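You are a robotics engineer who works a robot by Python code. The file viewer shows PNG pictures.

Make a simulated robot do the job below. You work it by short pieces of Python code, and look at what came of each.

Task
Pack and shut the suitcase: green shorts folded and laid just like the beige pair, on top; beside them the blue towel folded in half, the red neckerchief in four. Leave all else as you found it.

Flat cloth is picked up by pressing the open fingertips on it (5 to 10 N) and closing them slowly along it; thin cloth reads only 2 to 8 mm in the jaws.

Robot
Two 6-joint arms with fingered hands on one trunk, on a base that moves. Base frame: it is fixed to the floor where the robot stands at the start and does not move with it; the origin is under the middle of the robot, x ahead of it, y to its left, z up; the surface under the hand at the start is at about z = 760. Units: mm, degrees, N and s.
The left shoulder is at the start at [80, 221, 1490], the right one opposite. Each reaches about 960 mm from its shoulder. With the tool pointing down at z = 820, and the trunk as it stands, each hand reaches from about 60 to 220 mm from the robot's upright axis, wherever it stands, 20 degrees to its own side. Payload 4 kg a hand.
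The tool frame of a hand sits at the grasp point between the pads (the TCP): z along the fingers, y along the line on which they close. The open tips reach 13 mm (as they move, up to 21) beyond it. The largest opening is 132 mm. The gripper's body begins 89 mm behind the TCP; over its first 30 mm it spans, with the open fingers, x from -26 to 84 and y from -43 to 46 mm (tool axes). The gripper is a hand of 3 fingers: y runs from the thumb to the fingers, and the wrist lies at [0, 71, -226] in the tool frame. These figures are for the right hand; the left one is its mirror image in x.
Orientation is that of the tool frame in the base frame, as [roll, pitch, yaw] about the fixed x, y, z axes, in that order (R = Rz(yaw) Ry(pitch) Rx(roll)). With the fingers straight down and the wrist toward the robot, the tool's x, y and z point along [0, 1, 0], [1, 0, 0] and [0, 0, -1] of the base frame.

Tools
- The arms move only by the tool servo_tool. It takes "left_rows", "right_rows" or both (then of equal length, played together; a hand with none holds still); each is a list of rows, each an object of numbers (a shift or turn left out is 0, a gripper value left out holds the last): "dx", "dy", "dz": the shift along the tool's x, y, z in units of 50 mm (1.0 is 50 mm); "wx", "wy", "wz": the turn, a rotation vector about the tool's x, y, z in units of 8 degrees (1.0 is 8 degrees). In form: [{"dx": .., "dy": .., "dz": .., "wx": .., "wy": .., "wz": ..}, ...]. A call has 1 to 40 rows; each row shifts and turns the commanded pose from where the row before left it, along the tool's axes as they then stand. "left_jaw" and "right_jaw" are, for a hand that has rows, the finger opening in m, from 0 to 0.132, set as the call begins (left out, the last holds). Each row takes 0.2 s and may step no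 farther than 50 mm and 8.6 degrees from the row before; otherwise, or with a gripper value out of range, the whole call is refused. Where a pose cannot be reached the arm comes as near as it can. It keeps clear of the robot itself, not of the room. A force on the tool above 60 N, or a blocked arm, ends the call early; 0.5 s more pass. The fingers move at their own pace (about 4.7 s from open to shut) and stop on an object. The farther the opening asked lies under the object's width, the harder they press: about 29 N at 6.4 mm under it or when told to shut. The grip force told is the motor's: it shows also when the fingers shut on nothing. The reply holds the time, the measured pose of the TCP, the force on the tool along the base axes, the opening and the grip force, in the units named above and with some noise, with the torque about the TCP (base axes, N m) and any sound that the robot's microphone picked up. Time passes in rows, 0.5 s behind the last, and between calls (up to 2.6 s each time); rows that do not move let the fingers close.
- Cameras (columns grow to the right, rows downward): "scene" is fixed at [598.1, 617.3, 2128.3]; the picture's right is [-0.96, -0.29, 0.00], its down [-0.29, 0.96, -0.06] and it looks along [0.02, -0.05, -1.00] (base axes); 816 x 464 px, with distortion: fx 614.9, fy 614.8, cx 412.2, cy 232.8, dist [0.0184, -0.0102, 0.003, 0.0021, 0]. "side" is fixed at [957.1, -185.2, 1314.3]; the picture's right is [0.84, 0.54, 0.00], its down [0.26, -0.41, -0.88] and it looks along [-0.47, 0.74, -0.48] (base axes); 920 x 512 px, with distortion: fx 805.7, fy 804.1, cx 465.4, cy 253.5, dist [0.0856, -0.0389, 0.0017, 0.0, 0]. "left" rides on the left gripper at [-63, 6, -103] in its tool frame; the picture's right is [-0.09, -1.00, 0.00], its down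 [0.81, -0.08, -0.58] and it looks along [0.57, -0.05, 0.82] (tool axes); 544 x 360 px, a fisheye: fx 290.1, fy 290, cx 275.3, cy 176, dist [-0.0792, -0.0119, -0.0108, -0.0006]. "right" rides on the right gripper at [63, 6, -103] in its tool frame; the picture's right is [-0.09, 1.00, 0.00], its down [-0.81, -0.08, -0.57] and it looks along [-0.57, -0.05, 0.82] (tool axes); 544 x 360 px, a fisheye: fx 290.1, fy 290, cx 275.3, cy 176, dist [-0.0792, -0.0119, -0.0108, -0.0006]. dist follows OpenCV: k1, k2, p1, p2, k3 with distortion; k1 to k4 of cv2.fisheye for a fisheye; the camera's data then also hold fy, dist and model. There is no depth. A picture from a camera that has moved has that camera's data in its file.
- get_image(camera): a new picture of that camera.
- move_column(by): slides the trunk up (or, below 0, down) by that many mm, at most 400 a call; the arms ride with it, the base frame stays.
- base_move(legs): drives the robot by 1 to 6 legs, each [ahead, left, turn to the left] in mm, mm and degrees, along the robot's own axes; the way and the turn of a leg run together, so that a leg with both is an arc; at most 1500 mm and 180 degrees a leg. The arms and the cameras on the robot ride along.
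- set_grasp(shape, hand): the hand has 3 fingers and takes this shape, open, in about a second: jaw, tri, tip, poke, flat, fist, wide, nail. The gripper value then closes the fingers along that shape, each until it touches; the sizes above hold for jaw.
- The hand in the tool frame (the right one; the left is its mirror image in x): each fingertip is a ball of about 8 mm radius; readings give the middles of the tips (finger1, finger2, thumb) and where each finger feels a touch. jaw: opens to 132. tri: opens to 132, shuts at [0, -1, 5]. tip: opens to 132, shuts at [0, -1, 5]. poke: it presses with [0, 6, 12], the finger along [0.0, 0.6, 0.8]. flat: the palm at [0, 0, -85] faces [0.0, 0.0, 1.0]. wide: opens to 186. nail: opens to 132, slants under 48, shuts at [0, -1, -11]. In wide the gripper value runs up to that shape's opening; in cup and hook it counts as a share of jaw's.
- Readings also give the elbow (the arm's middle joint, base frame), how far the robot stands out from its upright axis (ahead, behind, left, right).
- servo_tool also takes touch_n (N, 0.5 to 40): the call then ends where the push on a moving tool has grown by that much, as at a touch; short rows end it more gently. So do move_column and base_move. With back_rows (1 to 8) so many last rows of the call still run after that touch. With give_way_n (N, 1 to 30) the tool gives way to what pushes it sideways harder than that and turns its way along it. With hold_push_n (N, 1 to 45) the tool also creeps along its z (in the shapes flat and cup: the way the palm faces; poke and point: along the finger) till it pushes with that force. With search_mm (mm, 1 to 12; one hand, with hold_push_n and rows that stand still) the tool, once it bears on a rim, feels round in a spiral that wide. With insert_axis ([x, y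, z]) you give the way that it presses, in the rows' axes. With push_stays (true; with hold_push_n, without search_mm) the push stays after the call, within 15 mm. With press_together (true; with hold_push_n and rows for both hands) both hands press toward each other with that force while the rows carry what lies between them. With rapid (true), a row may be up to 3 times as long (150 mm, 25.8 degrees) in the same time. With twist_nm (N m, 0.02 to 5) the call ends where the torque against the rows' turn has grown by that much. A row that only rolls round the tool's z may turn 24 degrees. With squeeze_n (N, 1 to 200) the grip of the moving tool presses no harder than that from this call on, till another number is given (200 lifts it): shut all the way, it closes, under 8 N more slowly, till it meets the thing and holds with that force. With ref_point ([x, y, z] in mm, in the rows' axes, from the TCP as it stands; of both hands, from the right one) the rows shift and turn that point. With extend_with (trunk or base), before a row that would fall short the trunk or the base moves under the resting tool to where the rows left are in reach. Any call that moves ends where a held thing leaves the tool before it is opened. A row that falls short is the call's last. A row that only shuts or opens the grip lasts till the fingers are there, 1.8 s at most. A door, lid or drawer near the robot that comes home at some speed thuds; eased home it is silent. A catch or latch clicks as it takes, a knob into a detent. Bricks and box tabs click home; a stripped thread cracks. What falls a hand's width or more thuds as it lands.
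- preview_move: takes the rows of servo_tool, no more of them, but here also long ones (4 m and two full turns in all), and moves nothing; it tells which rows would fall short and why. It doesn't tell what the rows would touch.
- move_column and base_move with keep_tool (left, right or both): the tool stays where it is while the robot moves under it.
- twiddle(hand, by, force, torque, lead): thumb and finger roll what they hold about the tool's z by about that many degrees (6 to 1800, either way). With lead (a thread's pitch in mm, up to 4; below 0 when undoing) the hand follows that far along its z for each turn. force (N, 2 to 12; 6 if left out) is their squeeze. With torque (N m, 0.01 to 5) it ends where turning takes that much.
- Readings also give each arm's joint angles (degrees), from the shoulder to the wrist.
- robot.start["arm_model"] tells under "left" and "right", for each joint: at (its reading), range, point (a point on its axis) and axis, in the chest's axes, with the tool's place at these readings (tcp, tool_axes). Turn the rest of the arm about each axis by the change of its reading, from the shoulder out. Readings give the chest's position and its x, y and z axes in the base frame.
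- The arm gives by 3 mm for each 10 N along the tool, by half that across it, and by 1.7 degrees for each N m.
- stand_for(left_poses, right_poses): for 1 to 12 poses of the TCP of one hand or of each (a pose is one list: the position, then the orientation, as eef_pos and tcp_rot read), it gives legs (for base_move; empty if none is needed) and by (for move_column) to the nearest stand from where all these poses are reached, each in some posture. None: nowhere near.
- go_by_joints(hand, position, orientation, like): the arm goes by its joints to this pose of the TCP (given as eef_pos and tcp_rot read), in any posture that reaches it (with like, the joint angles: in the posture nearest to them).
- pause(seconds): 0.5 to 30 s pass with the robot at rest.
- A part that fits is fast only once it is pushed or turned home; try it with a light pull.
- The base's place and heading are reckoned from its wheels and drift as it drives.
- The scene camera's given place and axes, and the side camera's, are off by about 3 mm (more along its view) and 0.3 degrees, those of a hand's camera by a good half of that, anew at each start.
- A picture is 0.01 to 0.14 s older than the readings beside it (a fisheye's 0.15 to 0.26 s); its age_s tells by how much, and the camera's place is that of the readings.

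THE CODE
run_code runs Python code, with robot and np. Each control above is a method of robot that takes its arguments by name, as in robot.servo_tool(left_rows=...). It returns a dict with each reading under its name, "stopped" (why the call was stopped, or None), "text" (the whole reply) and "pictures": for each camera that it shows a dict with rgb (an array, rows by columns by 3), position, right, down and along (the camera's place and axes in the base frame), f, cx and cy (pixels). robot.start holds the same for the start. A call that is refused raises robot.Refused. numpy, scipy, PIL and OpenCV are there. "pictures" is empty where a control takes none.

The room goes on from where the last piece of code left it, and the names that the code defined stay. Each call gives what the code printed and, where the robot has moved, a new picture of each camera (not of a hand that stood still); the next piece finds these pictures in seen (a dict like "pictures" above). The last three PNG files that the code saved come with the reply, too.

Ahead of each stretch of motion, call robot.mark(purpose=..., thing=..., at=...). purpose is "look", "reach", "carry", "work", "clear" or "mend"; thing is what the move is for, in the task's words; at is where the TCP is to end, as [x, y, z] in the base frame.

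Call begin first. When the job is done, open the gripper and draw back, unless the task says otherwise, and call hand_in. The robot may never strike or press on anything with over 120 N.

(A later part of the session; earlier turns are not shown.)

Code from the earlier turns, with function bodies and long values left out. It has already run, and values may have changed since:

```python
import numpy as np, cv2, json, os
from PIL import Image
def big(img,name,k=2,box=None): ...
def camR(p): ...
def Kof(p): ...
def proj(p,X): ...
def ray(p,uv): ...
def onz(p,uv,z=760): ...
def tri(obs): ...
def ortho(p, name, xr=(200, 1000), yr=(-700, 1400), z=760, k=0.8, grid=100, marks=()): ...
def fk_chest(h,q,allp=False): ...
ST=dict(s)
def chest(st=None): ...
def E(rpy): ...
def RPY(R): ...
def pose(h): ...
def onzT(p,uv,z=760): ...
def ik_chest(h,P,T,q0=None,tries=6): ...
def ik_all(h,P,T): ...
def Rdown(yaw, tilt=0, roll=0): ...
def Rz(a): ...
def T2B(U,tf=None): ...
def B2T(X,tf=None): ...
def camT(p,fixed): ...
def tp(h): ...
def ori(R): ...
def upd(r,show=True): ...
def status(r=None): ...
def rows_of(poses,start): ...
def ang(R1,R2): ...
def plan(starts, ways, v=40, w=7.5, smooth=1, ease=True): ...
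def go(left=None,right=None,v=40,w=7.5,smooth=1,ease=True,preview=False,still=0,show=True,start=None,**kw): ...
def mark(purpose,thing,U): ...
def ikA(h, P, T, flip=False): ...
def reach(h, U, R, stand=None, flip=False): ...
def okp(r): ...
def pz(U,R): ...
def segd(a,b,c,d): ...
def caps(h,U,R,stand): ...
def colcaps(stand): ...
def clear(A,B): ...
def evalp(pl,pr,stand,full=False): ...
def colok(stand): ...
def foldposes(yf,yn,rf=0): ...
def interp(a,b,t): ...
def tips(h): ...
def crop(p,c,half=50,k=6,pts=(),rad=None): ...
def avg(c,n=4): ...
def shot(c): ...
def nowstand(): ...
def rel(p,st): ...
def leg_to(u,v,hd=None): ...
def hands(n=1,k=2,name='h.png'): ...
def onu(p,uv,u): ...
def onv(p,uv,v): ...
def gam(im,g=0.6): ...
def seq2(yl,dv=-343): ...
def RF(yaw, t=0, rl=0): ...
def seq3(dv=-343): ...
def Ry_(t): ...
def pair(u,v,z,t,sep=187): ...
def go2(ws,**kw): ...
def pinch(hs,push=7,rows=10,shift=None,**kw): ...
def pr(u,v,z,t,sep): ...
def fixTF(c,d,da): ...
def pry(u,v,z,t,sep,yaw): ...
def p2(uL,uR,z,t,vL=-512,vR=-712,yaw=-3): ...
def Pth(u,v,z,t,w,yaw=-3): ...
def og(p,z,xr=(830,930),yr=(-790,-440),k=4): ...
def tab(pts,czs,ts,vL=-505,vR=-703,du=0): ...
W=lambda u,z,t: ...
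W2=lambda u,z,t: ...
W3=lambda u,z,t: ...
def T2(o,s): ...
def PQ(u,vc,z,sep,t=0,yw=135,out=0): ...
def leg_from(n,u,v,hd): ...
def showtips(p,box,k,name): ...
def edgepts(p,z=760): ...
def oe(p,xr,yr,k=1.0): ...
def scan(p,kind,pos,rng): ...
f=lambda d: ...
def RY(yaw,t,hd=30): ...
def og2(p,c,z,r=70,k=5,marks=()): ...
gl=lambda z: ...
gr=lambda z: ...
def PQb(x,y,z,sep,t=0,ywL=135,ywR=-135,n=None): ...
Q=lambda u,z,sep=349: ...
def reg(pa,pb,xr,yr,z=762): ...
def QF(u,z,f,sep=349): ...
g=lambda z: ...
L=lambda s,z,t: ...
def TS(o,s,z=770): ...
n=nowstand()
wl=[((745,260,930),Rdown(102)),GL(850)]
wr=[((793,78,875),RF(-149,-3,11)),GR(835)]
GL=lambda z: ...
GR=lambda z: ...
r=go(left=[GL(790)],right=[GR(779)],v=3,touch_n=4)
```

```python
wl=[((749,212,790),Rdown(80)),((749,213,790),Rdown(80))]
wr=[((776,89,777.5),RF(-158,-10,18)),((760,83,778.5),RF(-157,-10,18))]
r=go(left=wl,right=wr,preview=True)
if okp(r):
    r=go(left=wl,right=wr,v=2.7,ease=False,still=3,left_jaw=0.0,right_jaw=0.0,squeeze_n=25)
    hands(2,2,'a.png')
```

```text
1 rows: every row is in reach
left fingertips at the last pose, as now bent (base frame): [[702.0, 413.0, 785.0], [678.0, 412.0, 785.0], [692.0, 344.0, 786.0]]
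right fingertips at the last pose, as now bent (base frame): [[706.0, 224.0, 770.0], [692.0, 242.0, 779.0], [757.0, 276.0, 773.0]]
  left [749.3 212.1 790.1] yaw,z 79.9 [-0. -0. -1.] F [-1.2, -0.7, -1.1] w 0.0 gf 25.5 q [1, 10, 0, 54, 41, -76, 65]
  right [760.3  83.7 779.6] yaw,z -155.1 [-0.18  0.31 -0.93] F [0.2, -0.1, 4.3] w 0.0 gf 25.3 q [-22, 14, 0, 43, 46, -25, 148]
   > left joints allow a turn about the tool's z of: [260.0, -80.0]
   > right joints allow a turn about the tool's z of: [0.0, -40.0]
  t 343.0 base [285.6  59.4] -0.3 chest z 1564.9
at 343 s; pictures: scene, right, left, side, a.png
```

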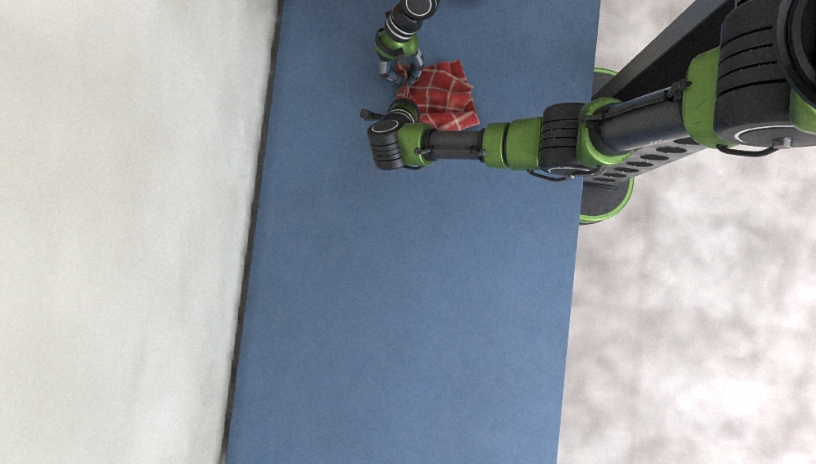

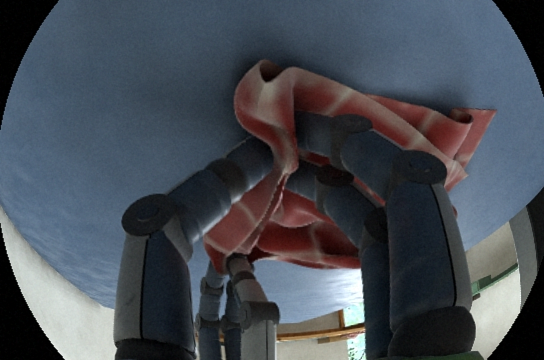

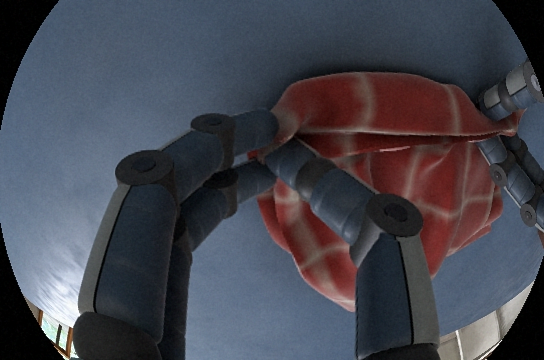

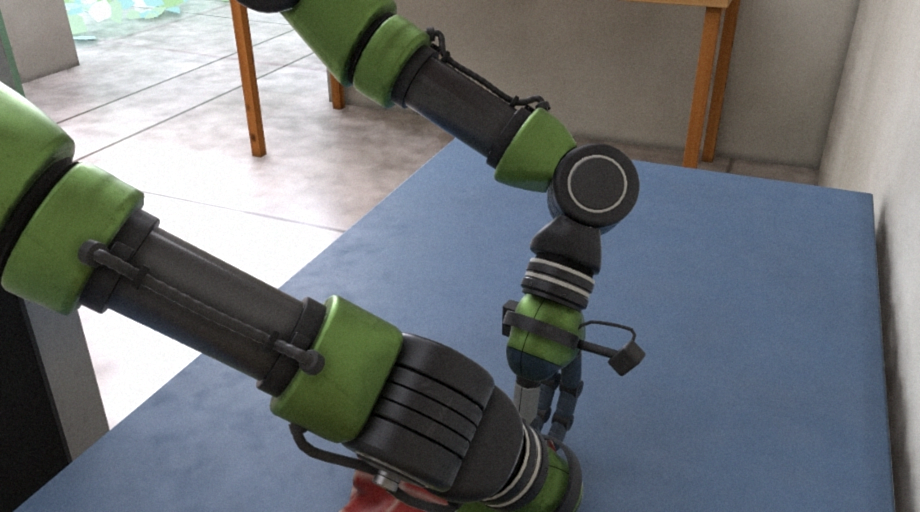

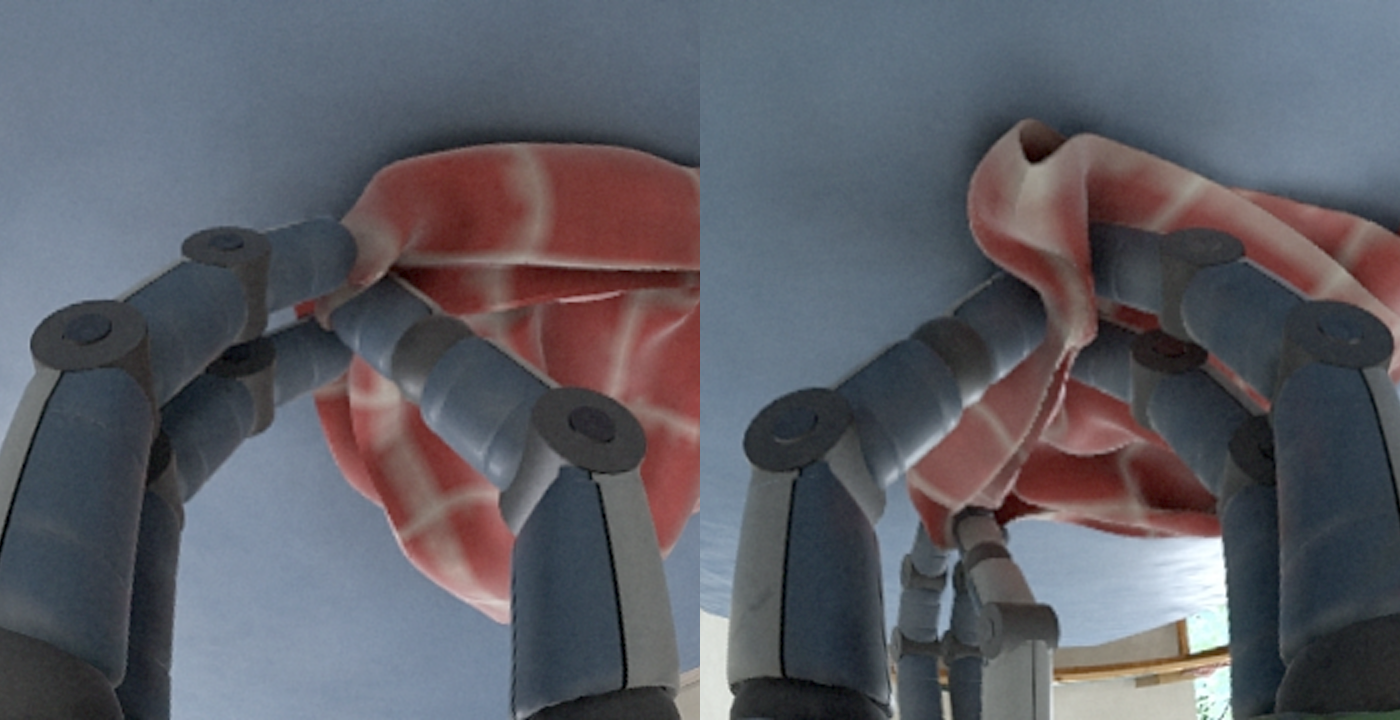

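```python
mark('carry','red neckerchief',(730,213,1100))
wl=[((735,213,860),Rdown(84)),((722,214,1000),Rdown(92)),((722,214,1095),Rdown(98))]
wr=[((742,83,858),RF(-148,-3,15)),((726,82,1000),RF(-138,0,10)),((726,82,1095),RF(-134,0,8))]
r=go(left=wl,right=wr,preview=True)
if okp(r):
    r=go(left=wl,right=wr,v=18,still=3)
    hands(2,2,'a.png'); big(gam(avg('side',3)['rgb'],.8),'b.png',3,(330,80,700,460)); big(gam(avg('scene',3)['rgb'],.8),'c.png',5,(340,0,500,150))
```

```text
9 rows: every row is in reach
left fingertips at the last pose, as now bent (base frame): [[673.0, 385.0, 1088.0], [651.0, 375.0, 1088.0], [666.0, 369.0, 1089.0]]
right fingertips at the last pose, as now bent (base frame): [[699.0, 230.0, 1087.0], [680.0, 247.0, 1088.0], [699.0, 253.0, 1090.0]]
  left [ 721.   213.3 1095.1] yaw,z 97.9 [ 0.   -0.01 -1.  ] F [0.2, -6.2, -1.4] w 0.0 gf 24.8 q [1, -2, 0, 121, 42, -107, 114]
  right [ 723.2   82.5 1093.7] yaw,z -134.3 [ 0.    0.14 -0.99] F [-0.2, 5.9, -1.1] w 0.0 gf 25.1 q [-28, -2, 0, 119, 17, -74, 166]
   > left joints allow a turn about the tool's z of: [10.0, -60.0]
   > right joints allow a turn about the tool's z of: [0.0, -80.0]
  t 347.7 base [285.7  59.5] -0.3 chest z 1564.9
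at 348 s; pictures: scene, right, left, side, a.png, b.png, c.png
```

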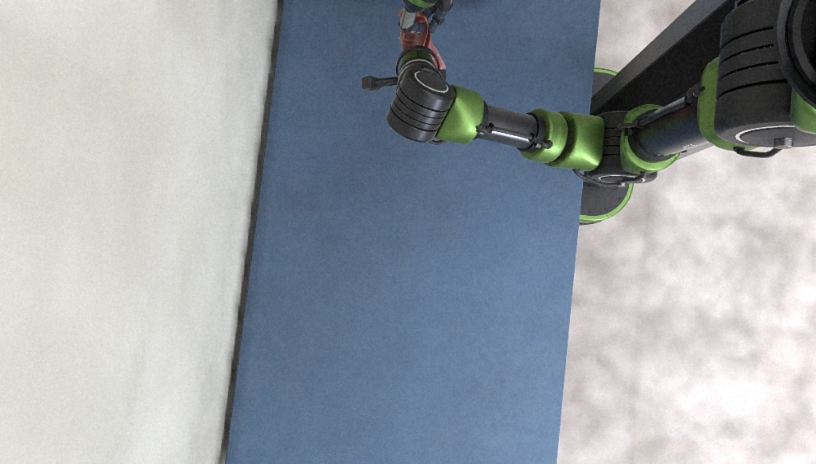

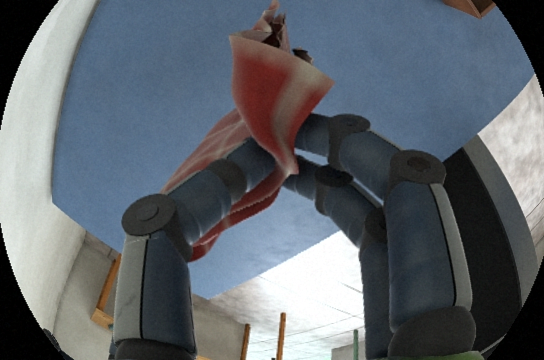

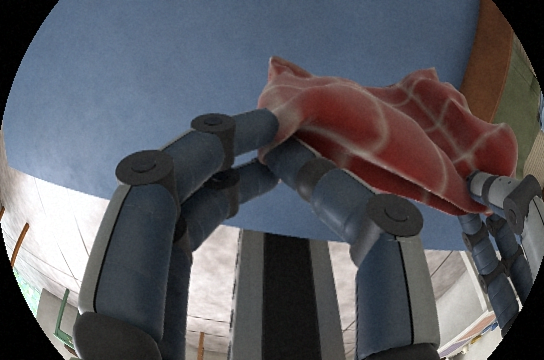

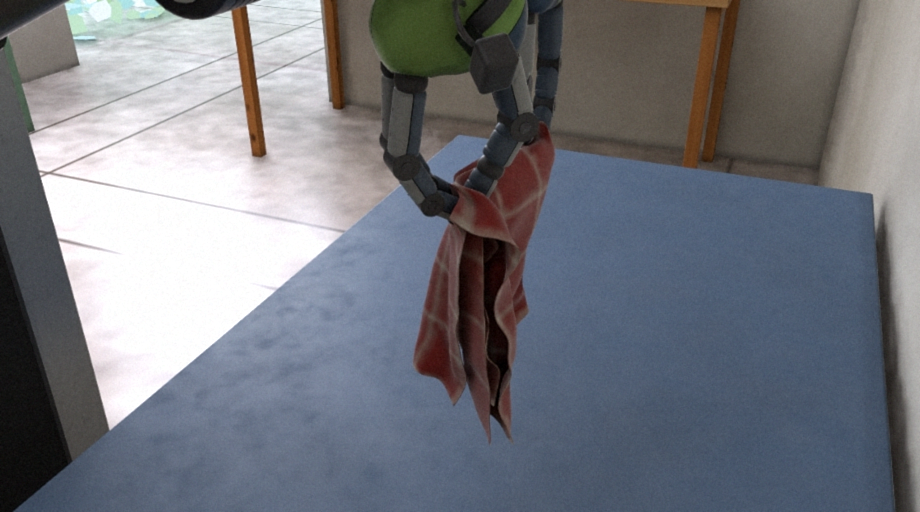

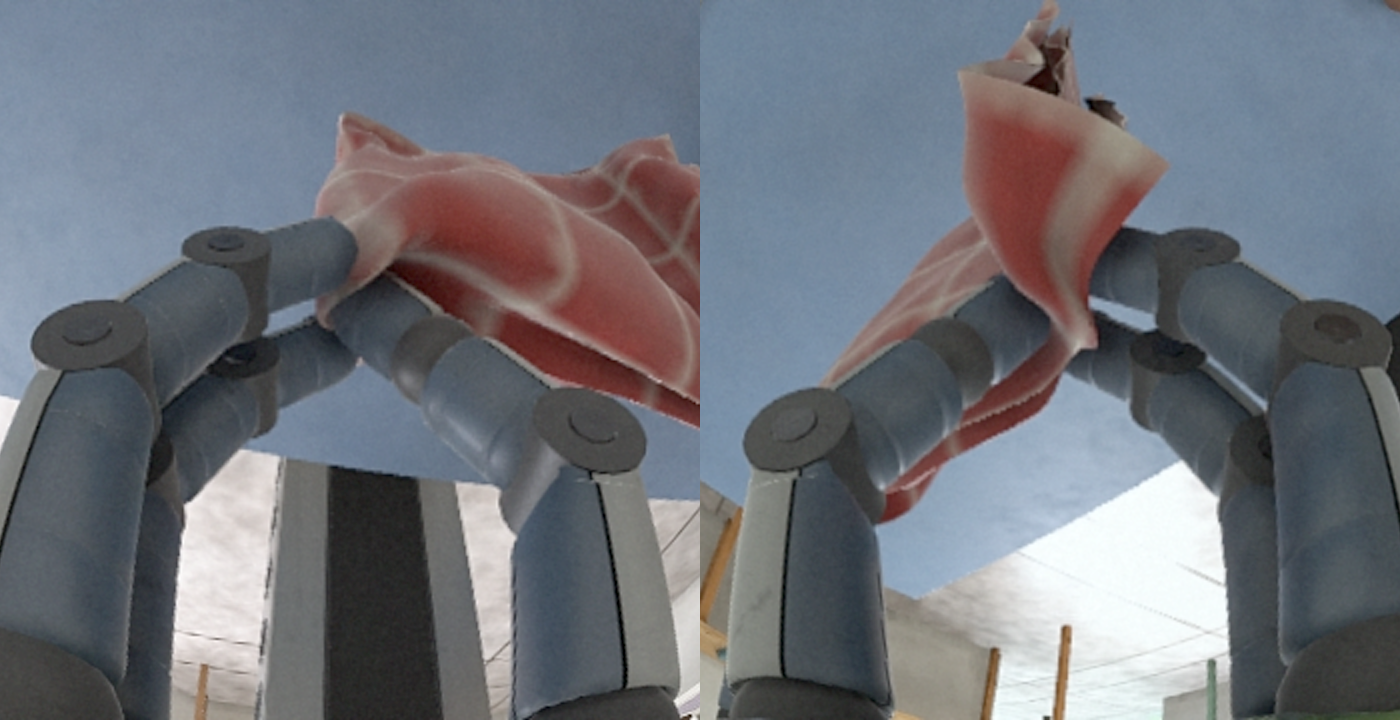

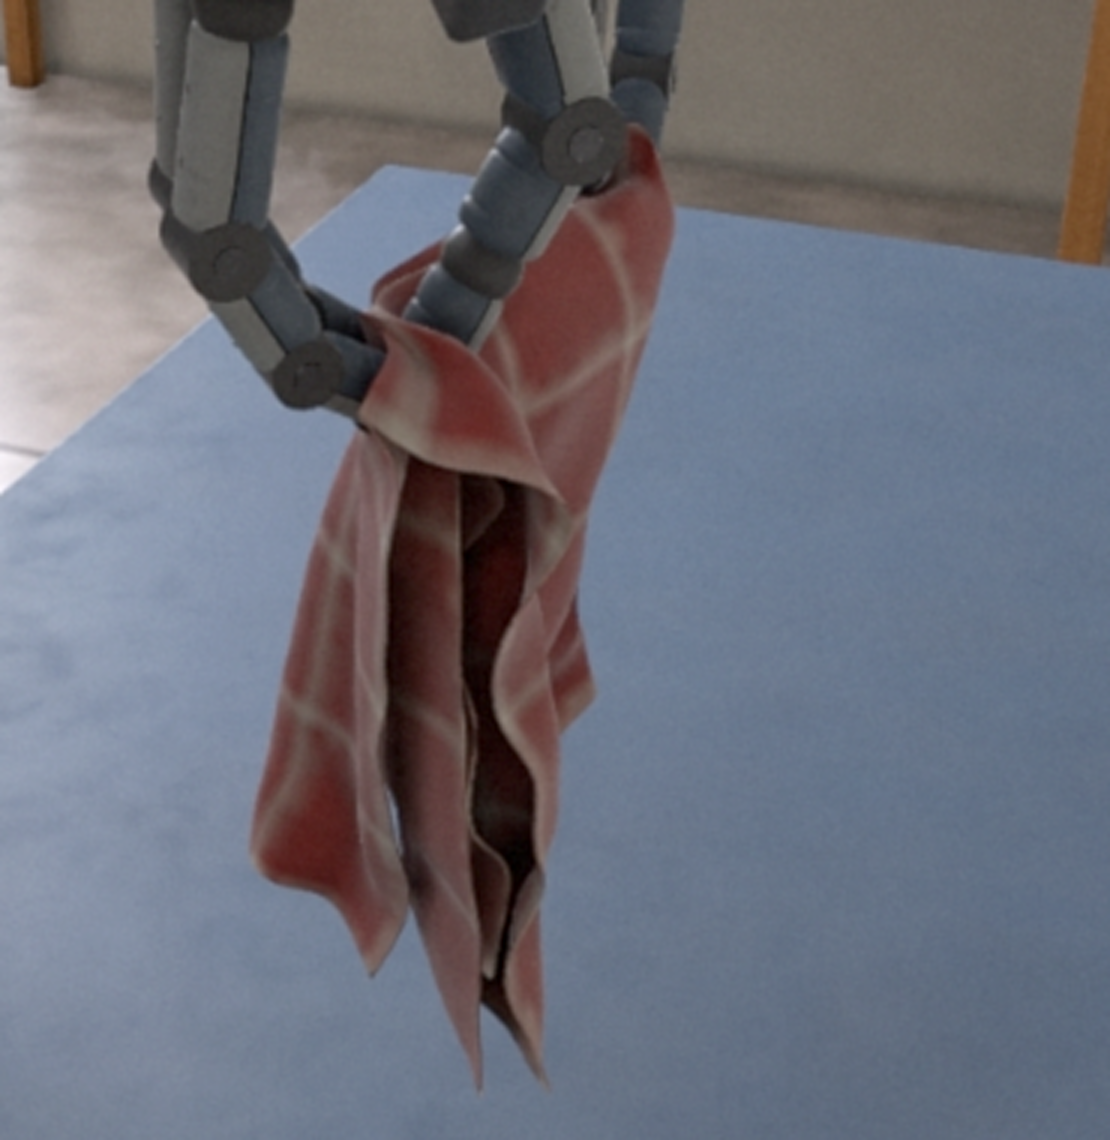

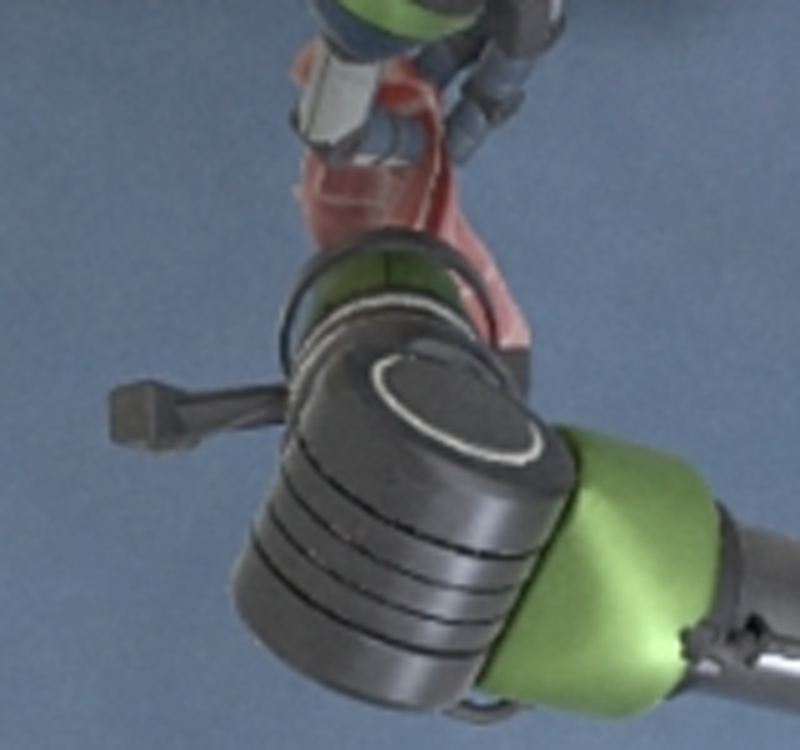

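```python
pd2=avg('side',2); print(onv(pd2,[(512,442),(490,443),(454,405),(493,406)],45),onv(pd2,[(415,365),(528,312)],225))
def NK(u,v,z,sep=127,ywL=95,ywR=-140,rl=8,t=0,rot=0):
    Q=Rz(rot); c=np.array([u,v,z],float); e=Q@np.array([-1,sep/2,0])
    return (c+e,Q@RF(ywL,t)),(c-e,Q@RF(ywR,t,rl))
mark('carry','red neckerchief',(640,-530,1000))
n=nowstand()
ws=[NK(715,40,1105,127,98,-136)]
r=go2(ws,preview=True)
for st in ((295,-470,-8),(295,-470,0)):
    print([evalp(*NK(u,-595,z),st+(1565,),True) for u,z in ((715,1100),(625,975),(700,880),(778,792))])
```

```text
[[774.8  45.  931.2]
 [758.8  45.  924.8]
 [731.7  45.  949.9]
 [760.5  45.  958. ]] [[611.6 225.  824.8]
 [726.9 225.  916.5]]
4 rows: every row is in reach
left fingertips at the last pose, as now bent (base frame): [[689.0, 276.0, 1098.0], [668.0, 265.0, 1099.0], [682.0, 260.0, 1099.0]]
right fingertips at the last pose, as now bent (base frame): [[714.0, 125.0, 1098.0], [696.0, 142.0, 1098.0], [714.0, 148.0, 1101.0]]
[(23.3, 28), (30.4, 28), (52.2, 28), (23.3, 28)]
[(19.4, 28), (27.3, 14), (52.4, 28), (9.2, 28)]
at 348 s; pictures: scene, side
```

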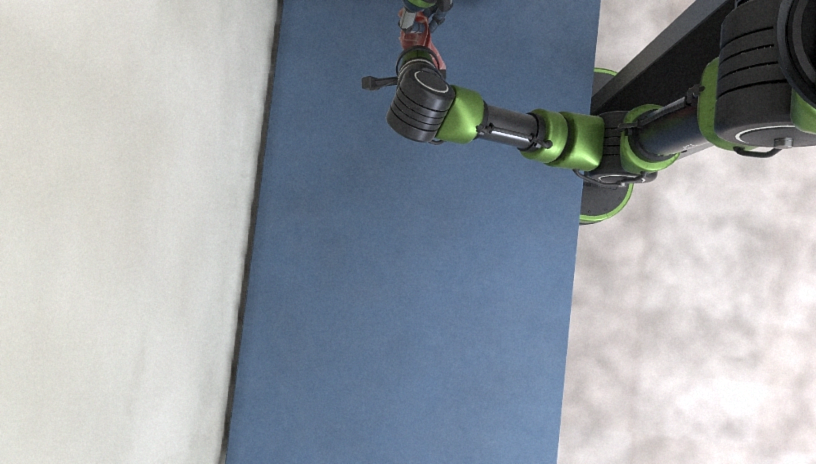

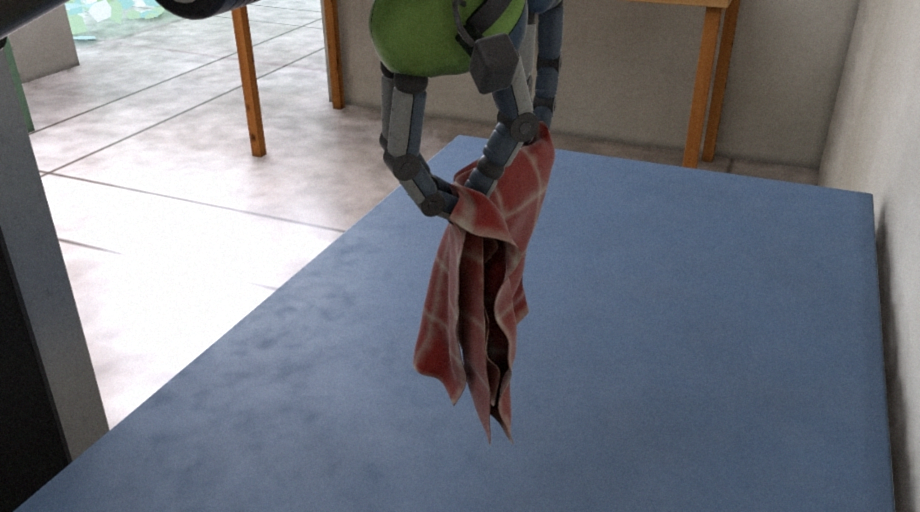

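```python
r=go2([NK(715,20,1108,127,98,-136)],v=20,show=False)
l1=leg_to(290,-300); n=nowstand(); l2=leg_from((290,-300,n[2]),295,-468,-7)
upd(robot.base_move(legs=[l1,l2]))
C_l,C_r=avg('left',2),avg('right',2)
big(gam(C_l['rgb'],.75),'a.png',2); big(gam(C_r['rgb'],.75),'b.png',2)
Image.fromarray(np.hstack([og(p,875,(560,1020),(-830,-330),1.5) for p in (C_l,C_r)])).save('c.png')
```

```text
left [ 725.9 -482.9 1107.3] yaw,z 91.2 [ 0.  0. -1.] F [-0.7, -3.7, -1.0] w 0.0 gf 25.2 q [-20, 1, 0, 120, 34, -98, 130]
  right [ 713.4 -611.5 1108. ] yaw,z -142.6 [ 0.01  0.13 -0.99] F [0.7, 2.6, -1.2] w 0.0 gf 24.9 q [-8, -8, 0, 128, 29, -84, 151]
  t 353.9 base [ 296.5 -460.8] -7.0 chest z 1564.8
at 354 s; pictures: scene, right, left, side, a.png, b.png, c.png
```

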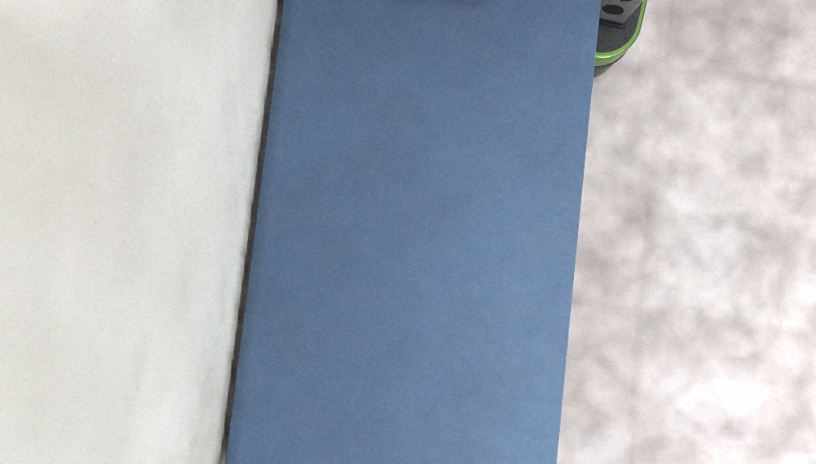

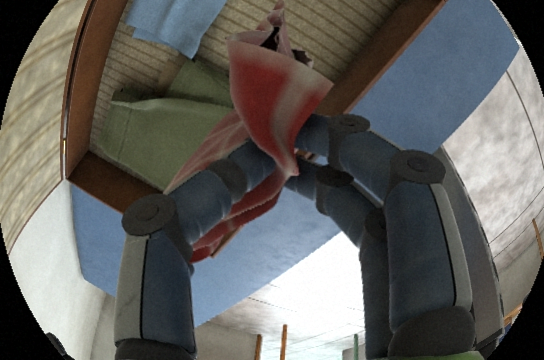

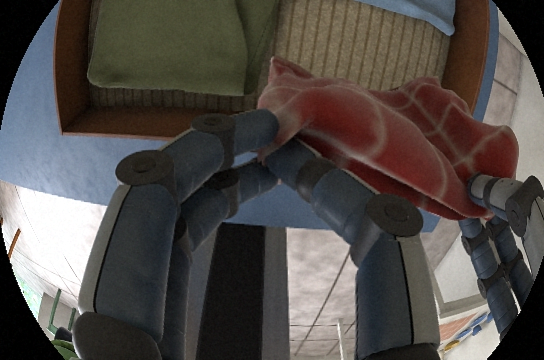

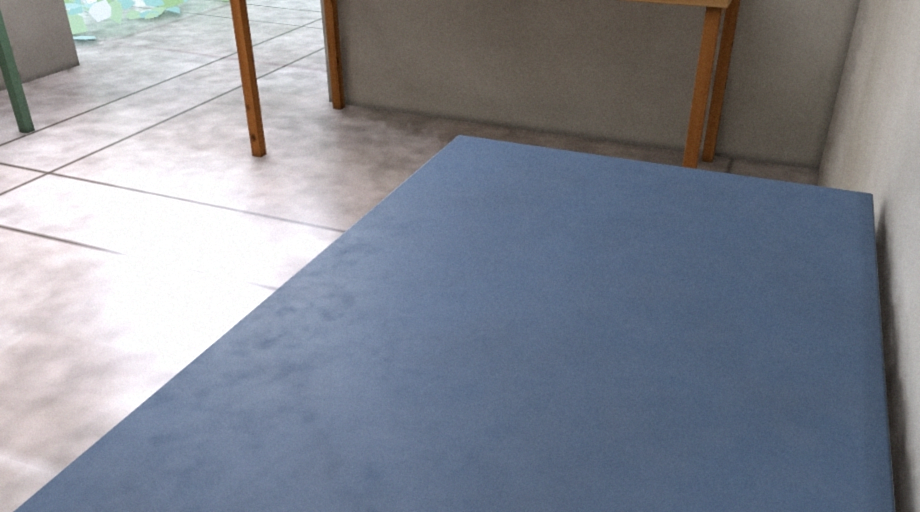

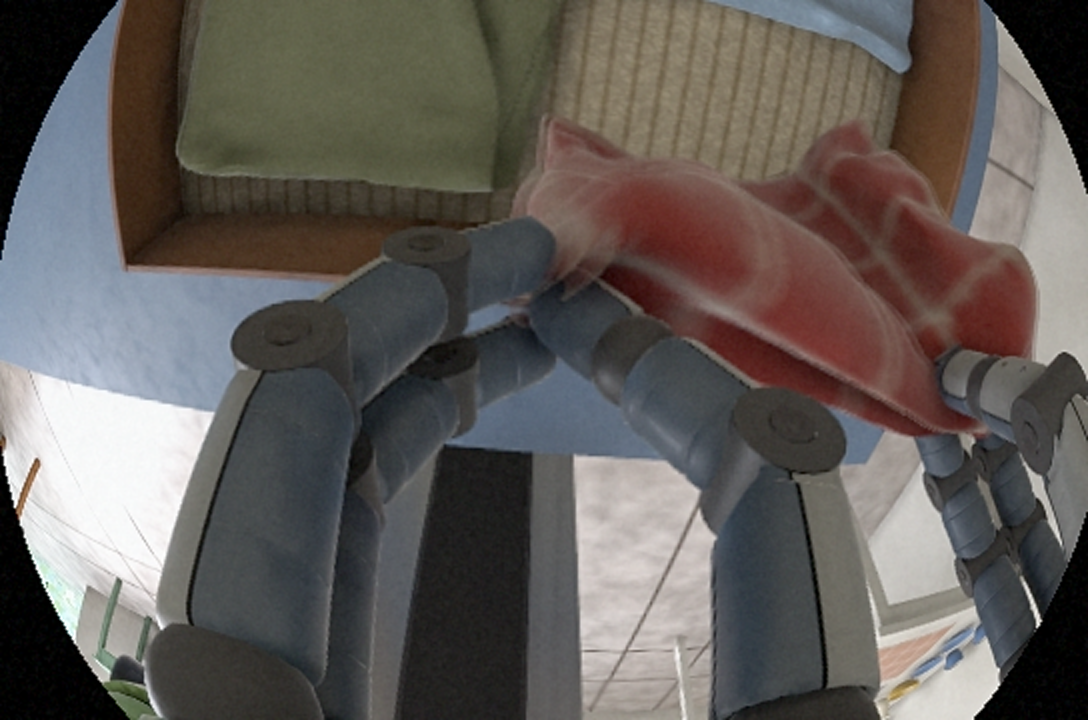

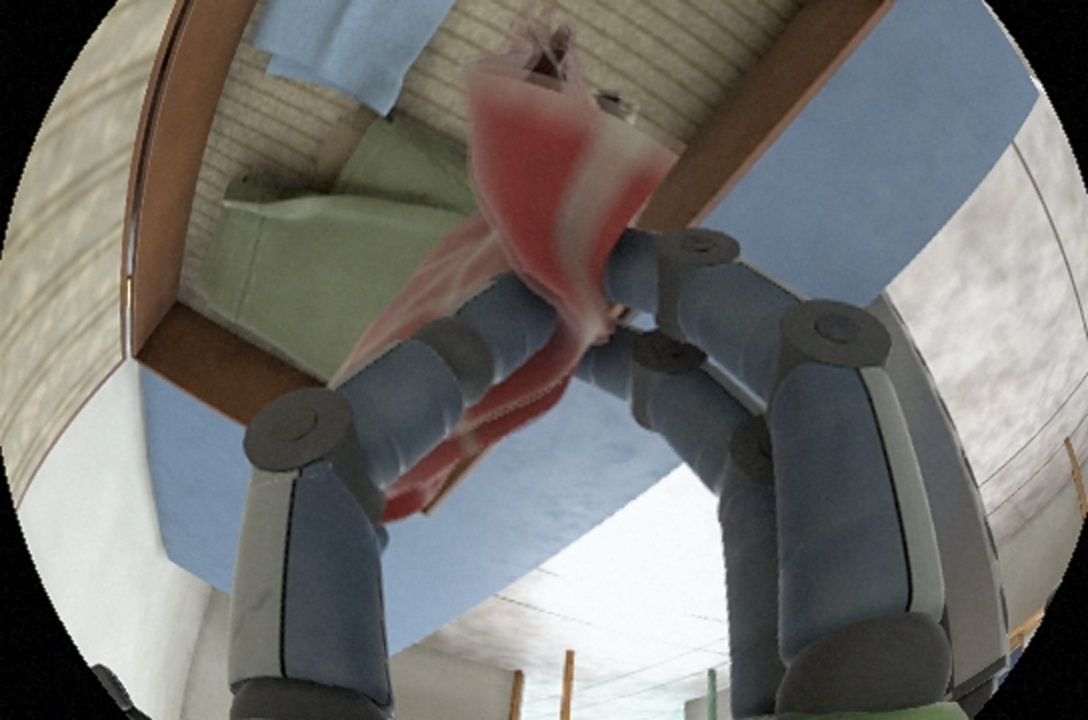

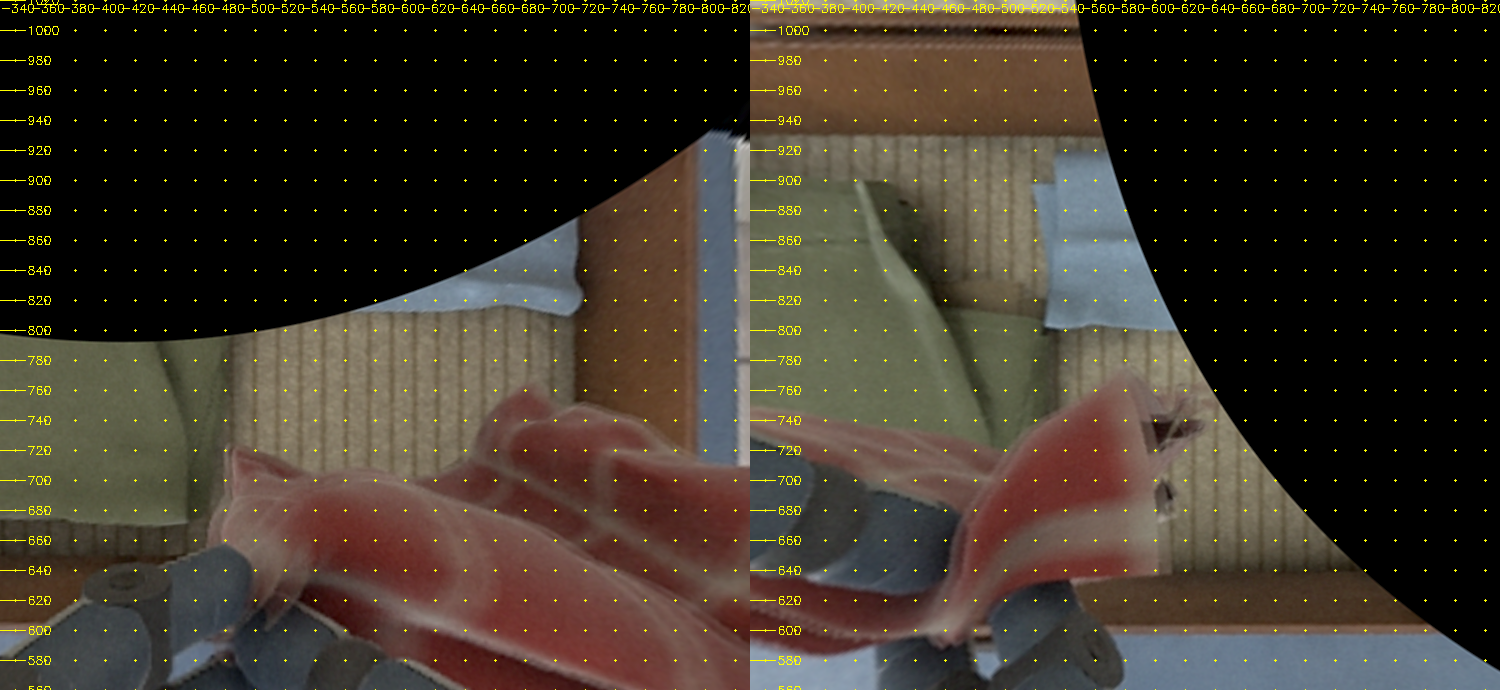

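```python
C_l,C_r=shot('left'),shot('right')
big(gam(C_l['rgb'],.75),'a.png',2); big(gam(C_r['rgb'],.75),'b.png',2)
print(ST['text'])
```

```text
time_s: 353.9
left_eef_pos: [813.4, -306.6, 1107.3]
left_tcp_rot: [180.0, 0.1, -166.8]
left_contact_force: [-0.7, -3.7, -1.0]
left_moment: [-0.07, -0.16, 0.05]
left_gripper_width: 0.0
left_gripper_force: 25.2
left_shape: jaw
left_fingertips: [[-12.4, 6.5, 5.8], [12.0, 4.6, 5.1], [-0.9, -5.5, 5.5]]
left_joint angles: [-20.3, 0.9, 0.0, 120.1, 34.5, -97.6, 130.3]
left_elbow: [493.0, -160.0, 1191.0]
right_eef_pos: [827.9, -435.0, 1108.0]
right_tcp_rot: [-174.6, 5.6, -40.1]
right_contact_force: [0.7, 2.6, -1.2]
right_moment: [0.21, 0.07, 0.01]
right_gripper_width: 0.0
right_gripper_force: 24.9
right_shape: jaw
right_fingertips: [[11.4, 8.9, 4.4], [-12.6, 6.7, 6.6], [-0.1, -9.1, 4.7]]
right_joint angles: [-7.6, -8.2, 0.0, 127.9, 29.4, -83.6, 151.4]
right_elbow: [475.0, -592.0, 1188.0]
trunk travel left (down, up): [-818.0, 22.0]
robot x, y, heading: [388.8, -374.2, 5.0]
stands out: [520.0, 290.0, 320.0, 300.0]
chest position: [393.2, -371.0, 1564.8]
chest axes: [[0.9961, 0.0886, -0.0015], [-0.0886, 0.9961, -0.0031], [0.0013, 0.0032, 1.0]]
at 356 s; pictures: a.png, b.png
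```

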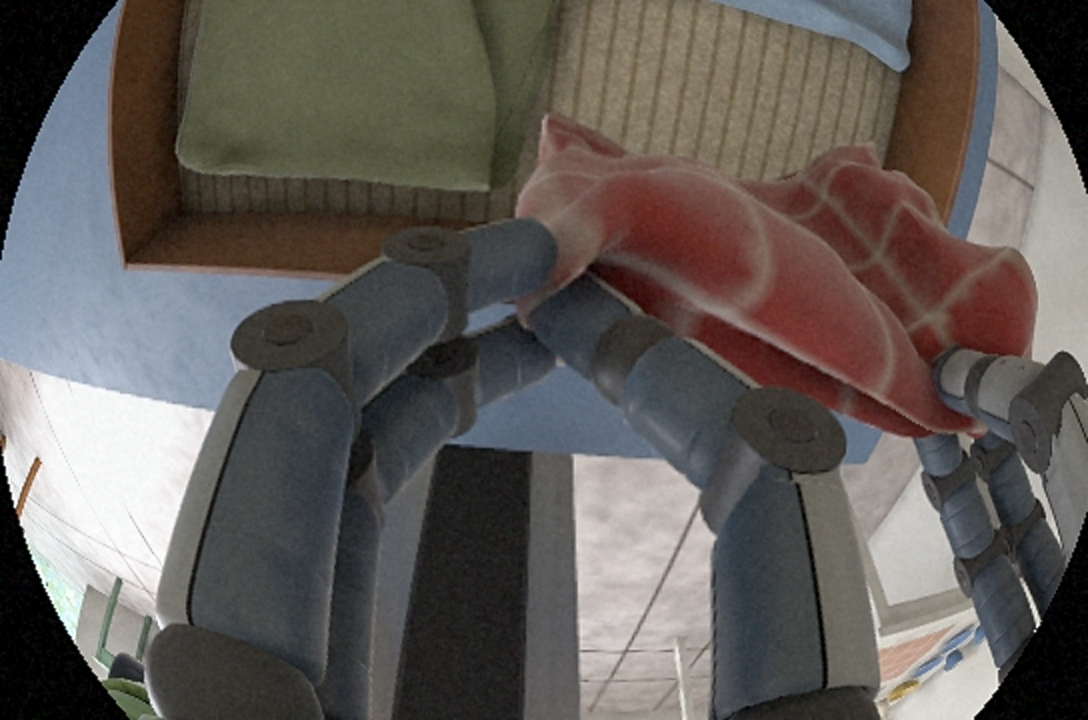

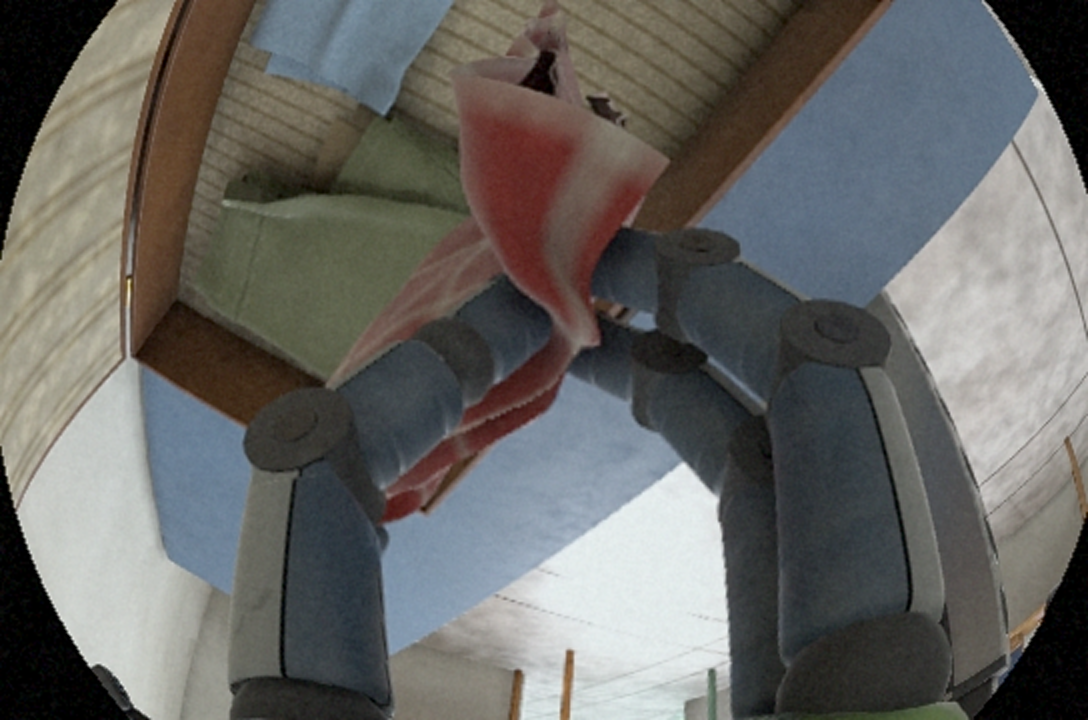

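```python
print(onz(C_r,[(178/2,302/2)],773),onz(C_r,[(253/2,45/2),(385/2,116/2)],780),onz(C_r,[(892/2,2/2),(700/2,226/2)],875),onz(C_r,[(805/2,2/2),(680/2,160/2)],773))
print(onz(C_l,[(905/2,71/2),(712/2,2/2)],780),onz(C_l,[(125/2,268/2),(978/2,100/2)],875),onz(C_l,[(182/2,213/2),(893/2,140/2),(500/2,222/2)],773))
print(onz(C_l,[(555/2,70/2),(545/2,110/2),(560/2,10/2)],776))
```

```text
[[ 985.7 -136.4  773. ]] [[ 965.2 -487.4  780. ]
 [ 818.4 -478.9  780. ]] [[ 598.2 -784.3  875. ]
 [ 595.  -569.8  875. ]] [[ 606.6 -750.1  773. ]
 [ 599.8 -572.8  773. ]]
[[ 819.6 -783.3  780. ]
 [ 818.2 -596.1  780. ]] [[ 599.3 -138.7  875. ]
 [ 823.5 -799.5  875. ]] [[ 605.6 -142.   773. ]
 [ 748.9 -789.7  773. ]
 [ 608.2 -458.6  773. ]]
[[ 739.8 -488.   776. ]
 [ 706.7 -484.4  776. ]
 [ 789.  -485.9  776. ]]
at 356 s; pictures: none, as the robot has not moved
```

```python
N=lambda u,z:NK(u,-598,z,127,92,-141)
mark('carry','red neckerchief',N(778,795)[0][0])
w1=[N(690,1085),N(668,1030),N(625,992),N(606,972)]
w2=[N(606,955),N(616,934),N(652,898),N(710,848),N(755,812),N(778,796)]
r=go2(w1+w2,preview=True)
if okp(r):
    r=go2(w1,v=16,still=1,show=False)
    C_l,C_r=shot('left'),shot('right'); big(gam(C_l['rgb'],.75),'a.png',2); big(gam(C_r['rgb'],.75),'b.png',2)
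```

```text
13 rows: every row is in reach
left fingertips at the last pose, as now bent (base frame): [[885.0, -340.0, 790.0], [862.0, -347.0, 791.0], [876.0, -354.0, 791.0]]
right fingertips at the last pose, as now bent (base frame): [[907.0, -486.0, 790.0], [890.0, -468.0, 790.0], [909.0, -465.0, 793.0]]
at 359 s; pictures: scene, right, left, side, a.png, b.png
```

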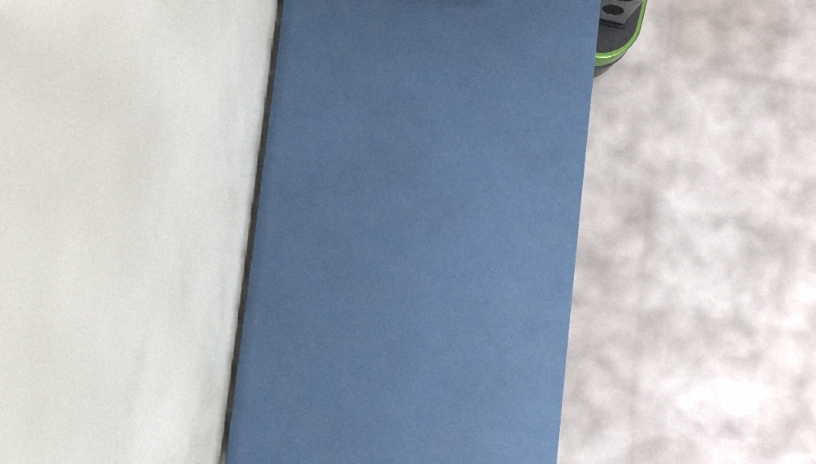

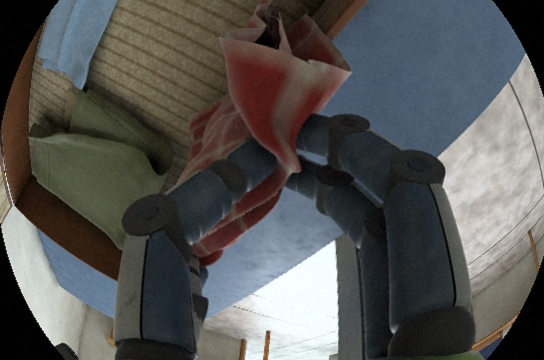

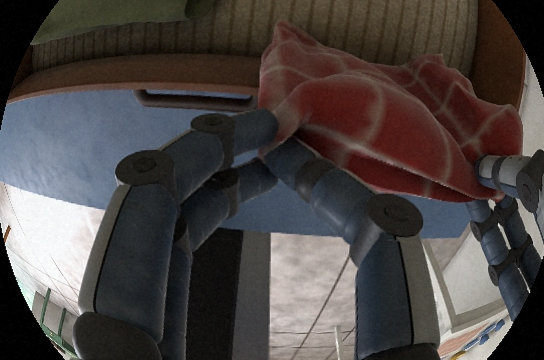

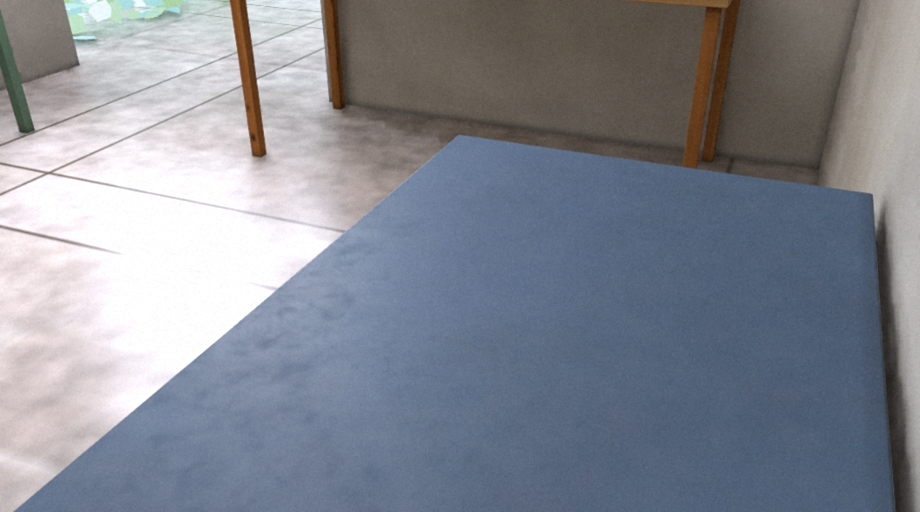

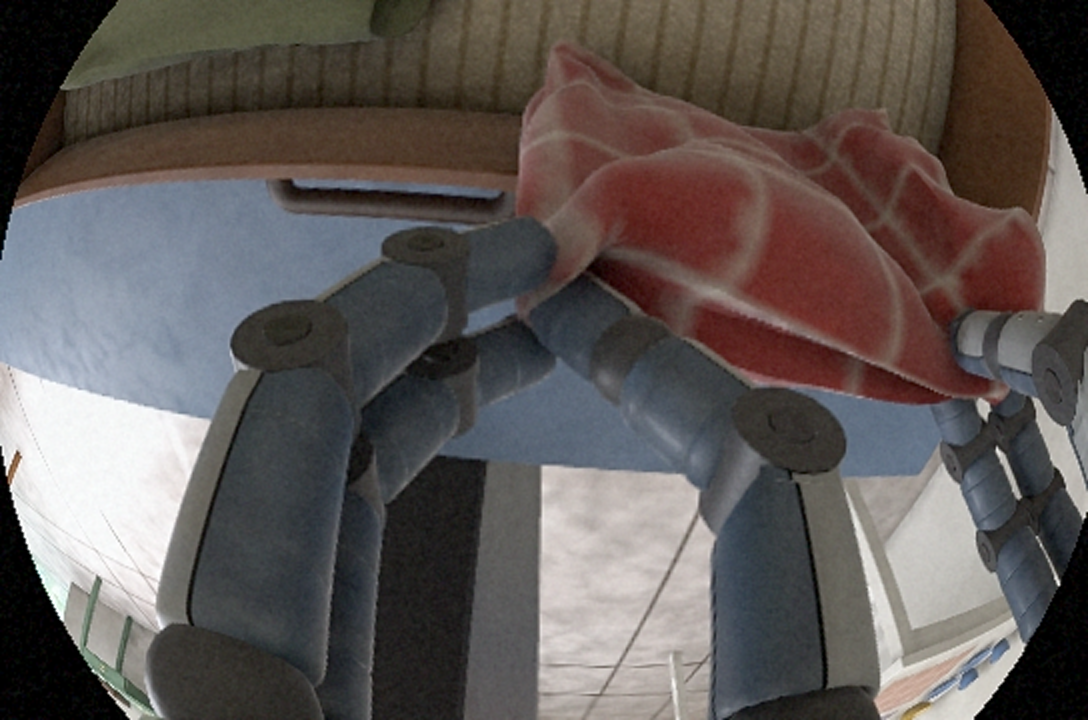

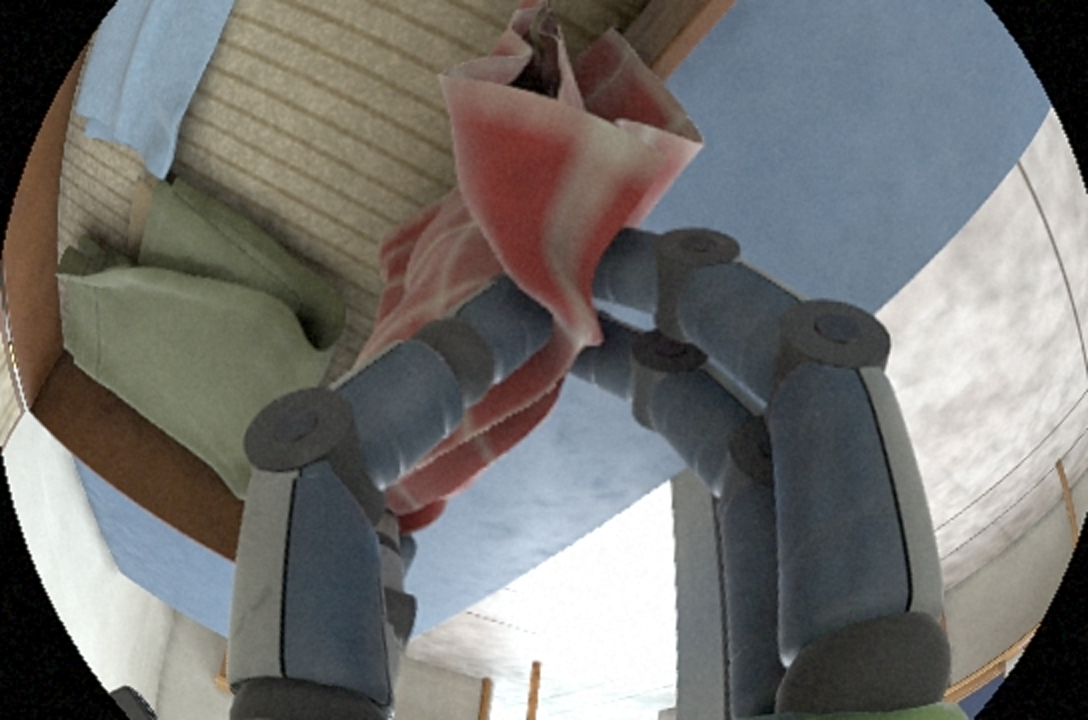

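```python
r=go2(w2,v=13,still=1)
C_l,C_r=shot('left'),shot('right'); big(gam(C_l['rgb'],.75),'a.png',2); big(gam(C_r['rgb'],.75),'b.png',2)
```

```text
left [ 776.4 -534.3  796.1] yaw,z 92.3 [-0.  0. -1.] F [-0.8, -1.4, 0.5] w 0.0 gf 24.8 q [-23, 16, 0, 47, 46, -49, 95]
  right [ 778.4 -660.8  796. ] yaw,z -141.4 [ 0.    0.14 -0.99] F [-0.3, 0.6, 1.6] w 0.0 gf 25.2 q [0, 7, 0, 58, 52, -46, 105]
   > left joints allow a turn about the tool's z of: [40.0, -40.0]
   > right joints allow a turn about the tool's z of: [40.0, -70.0]
  t 364.0 base [ 296.5 -460.8] -7.0 chest z 1565.0
at 364 s; pictures: scene, right, left, side, a.png, b.png
```

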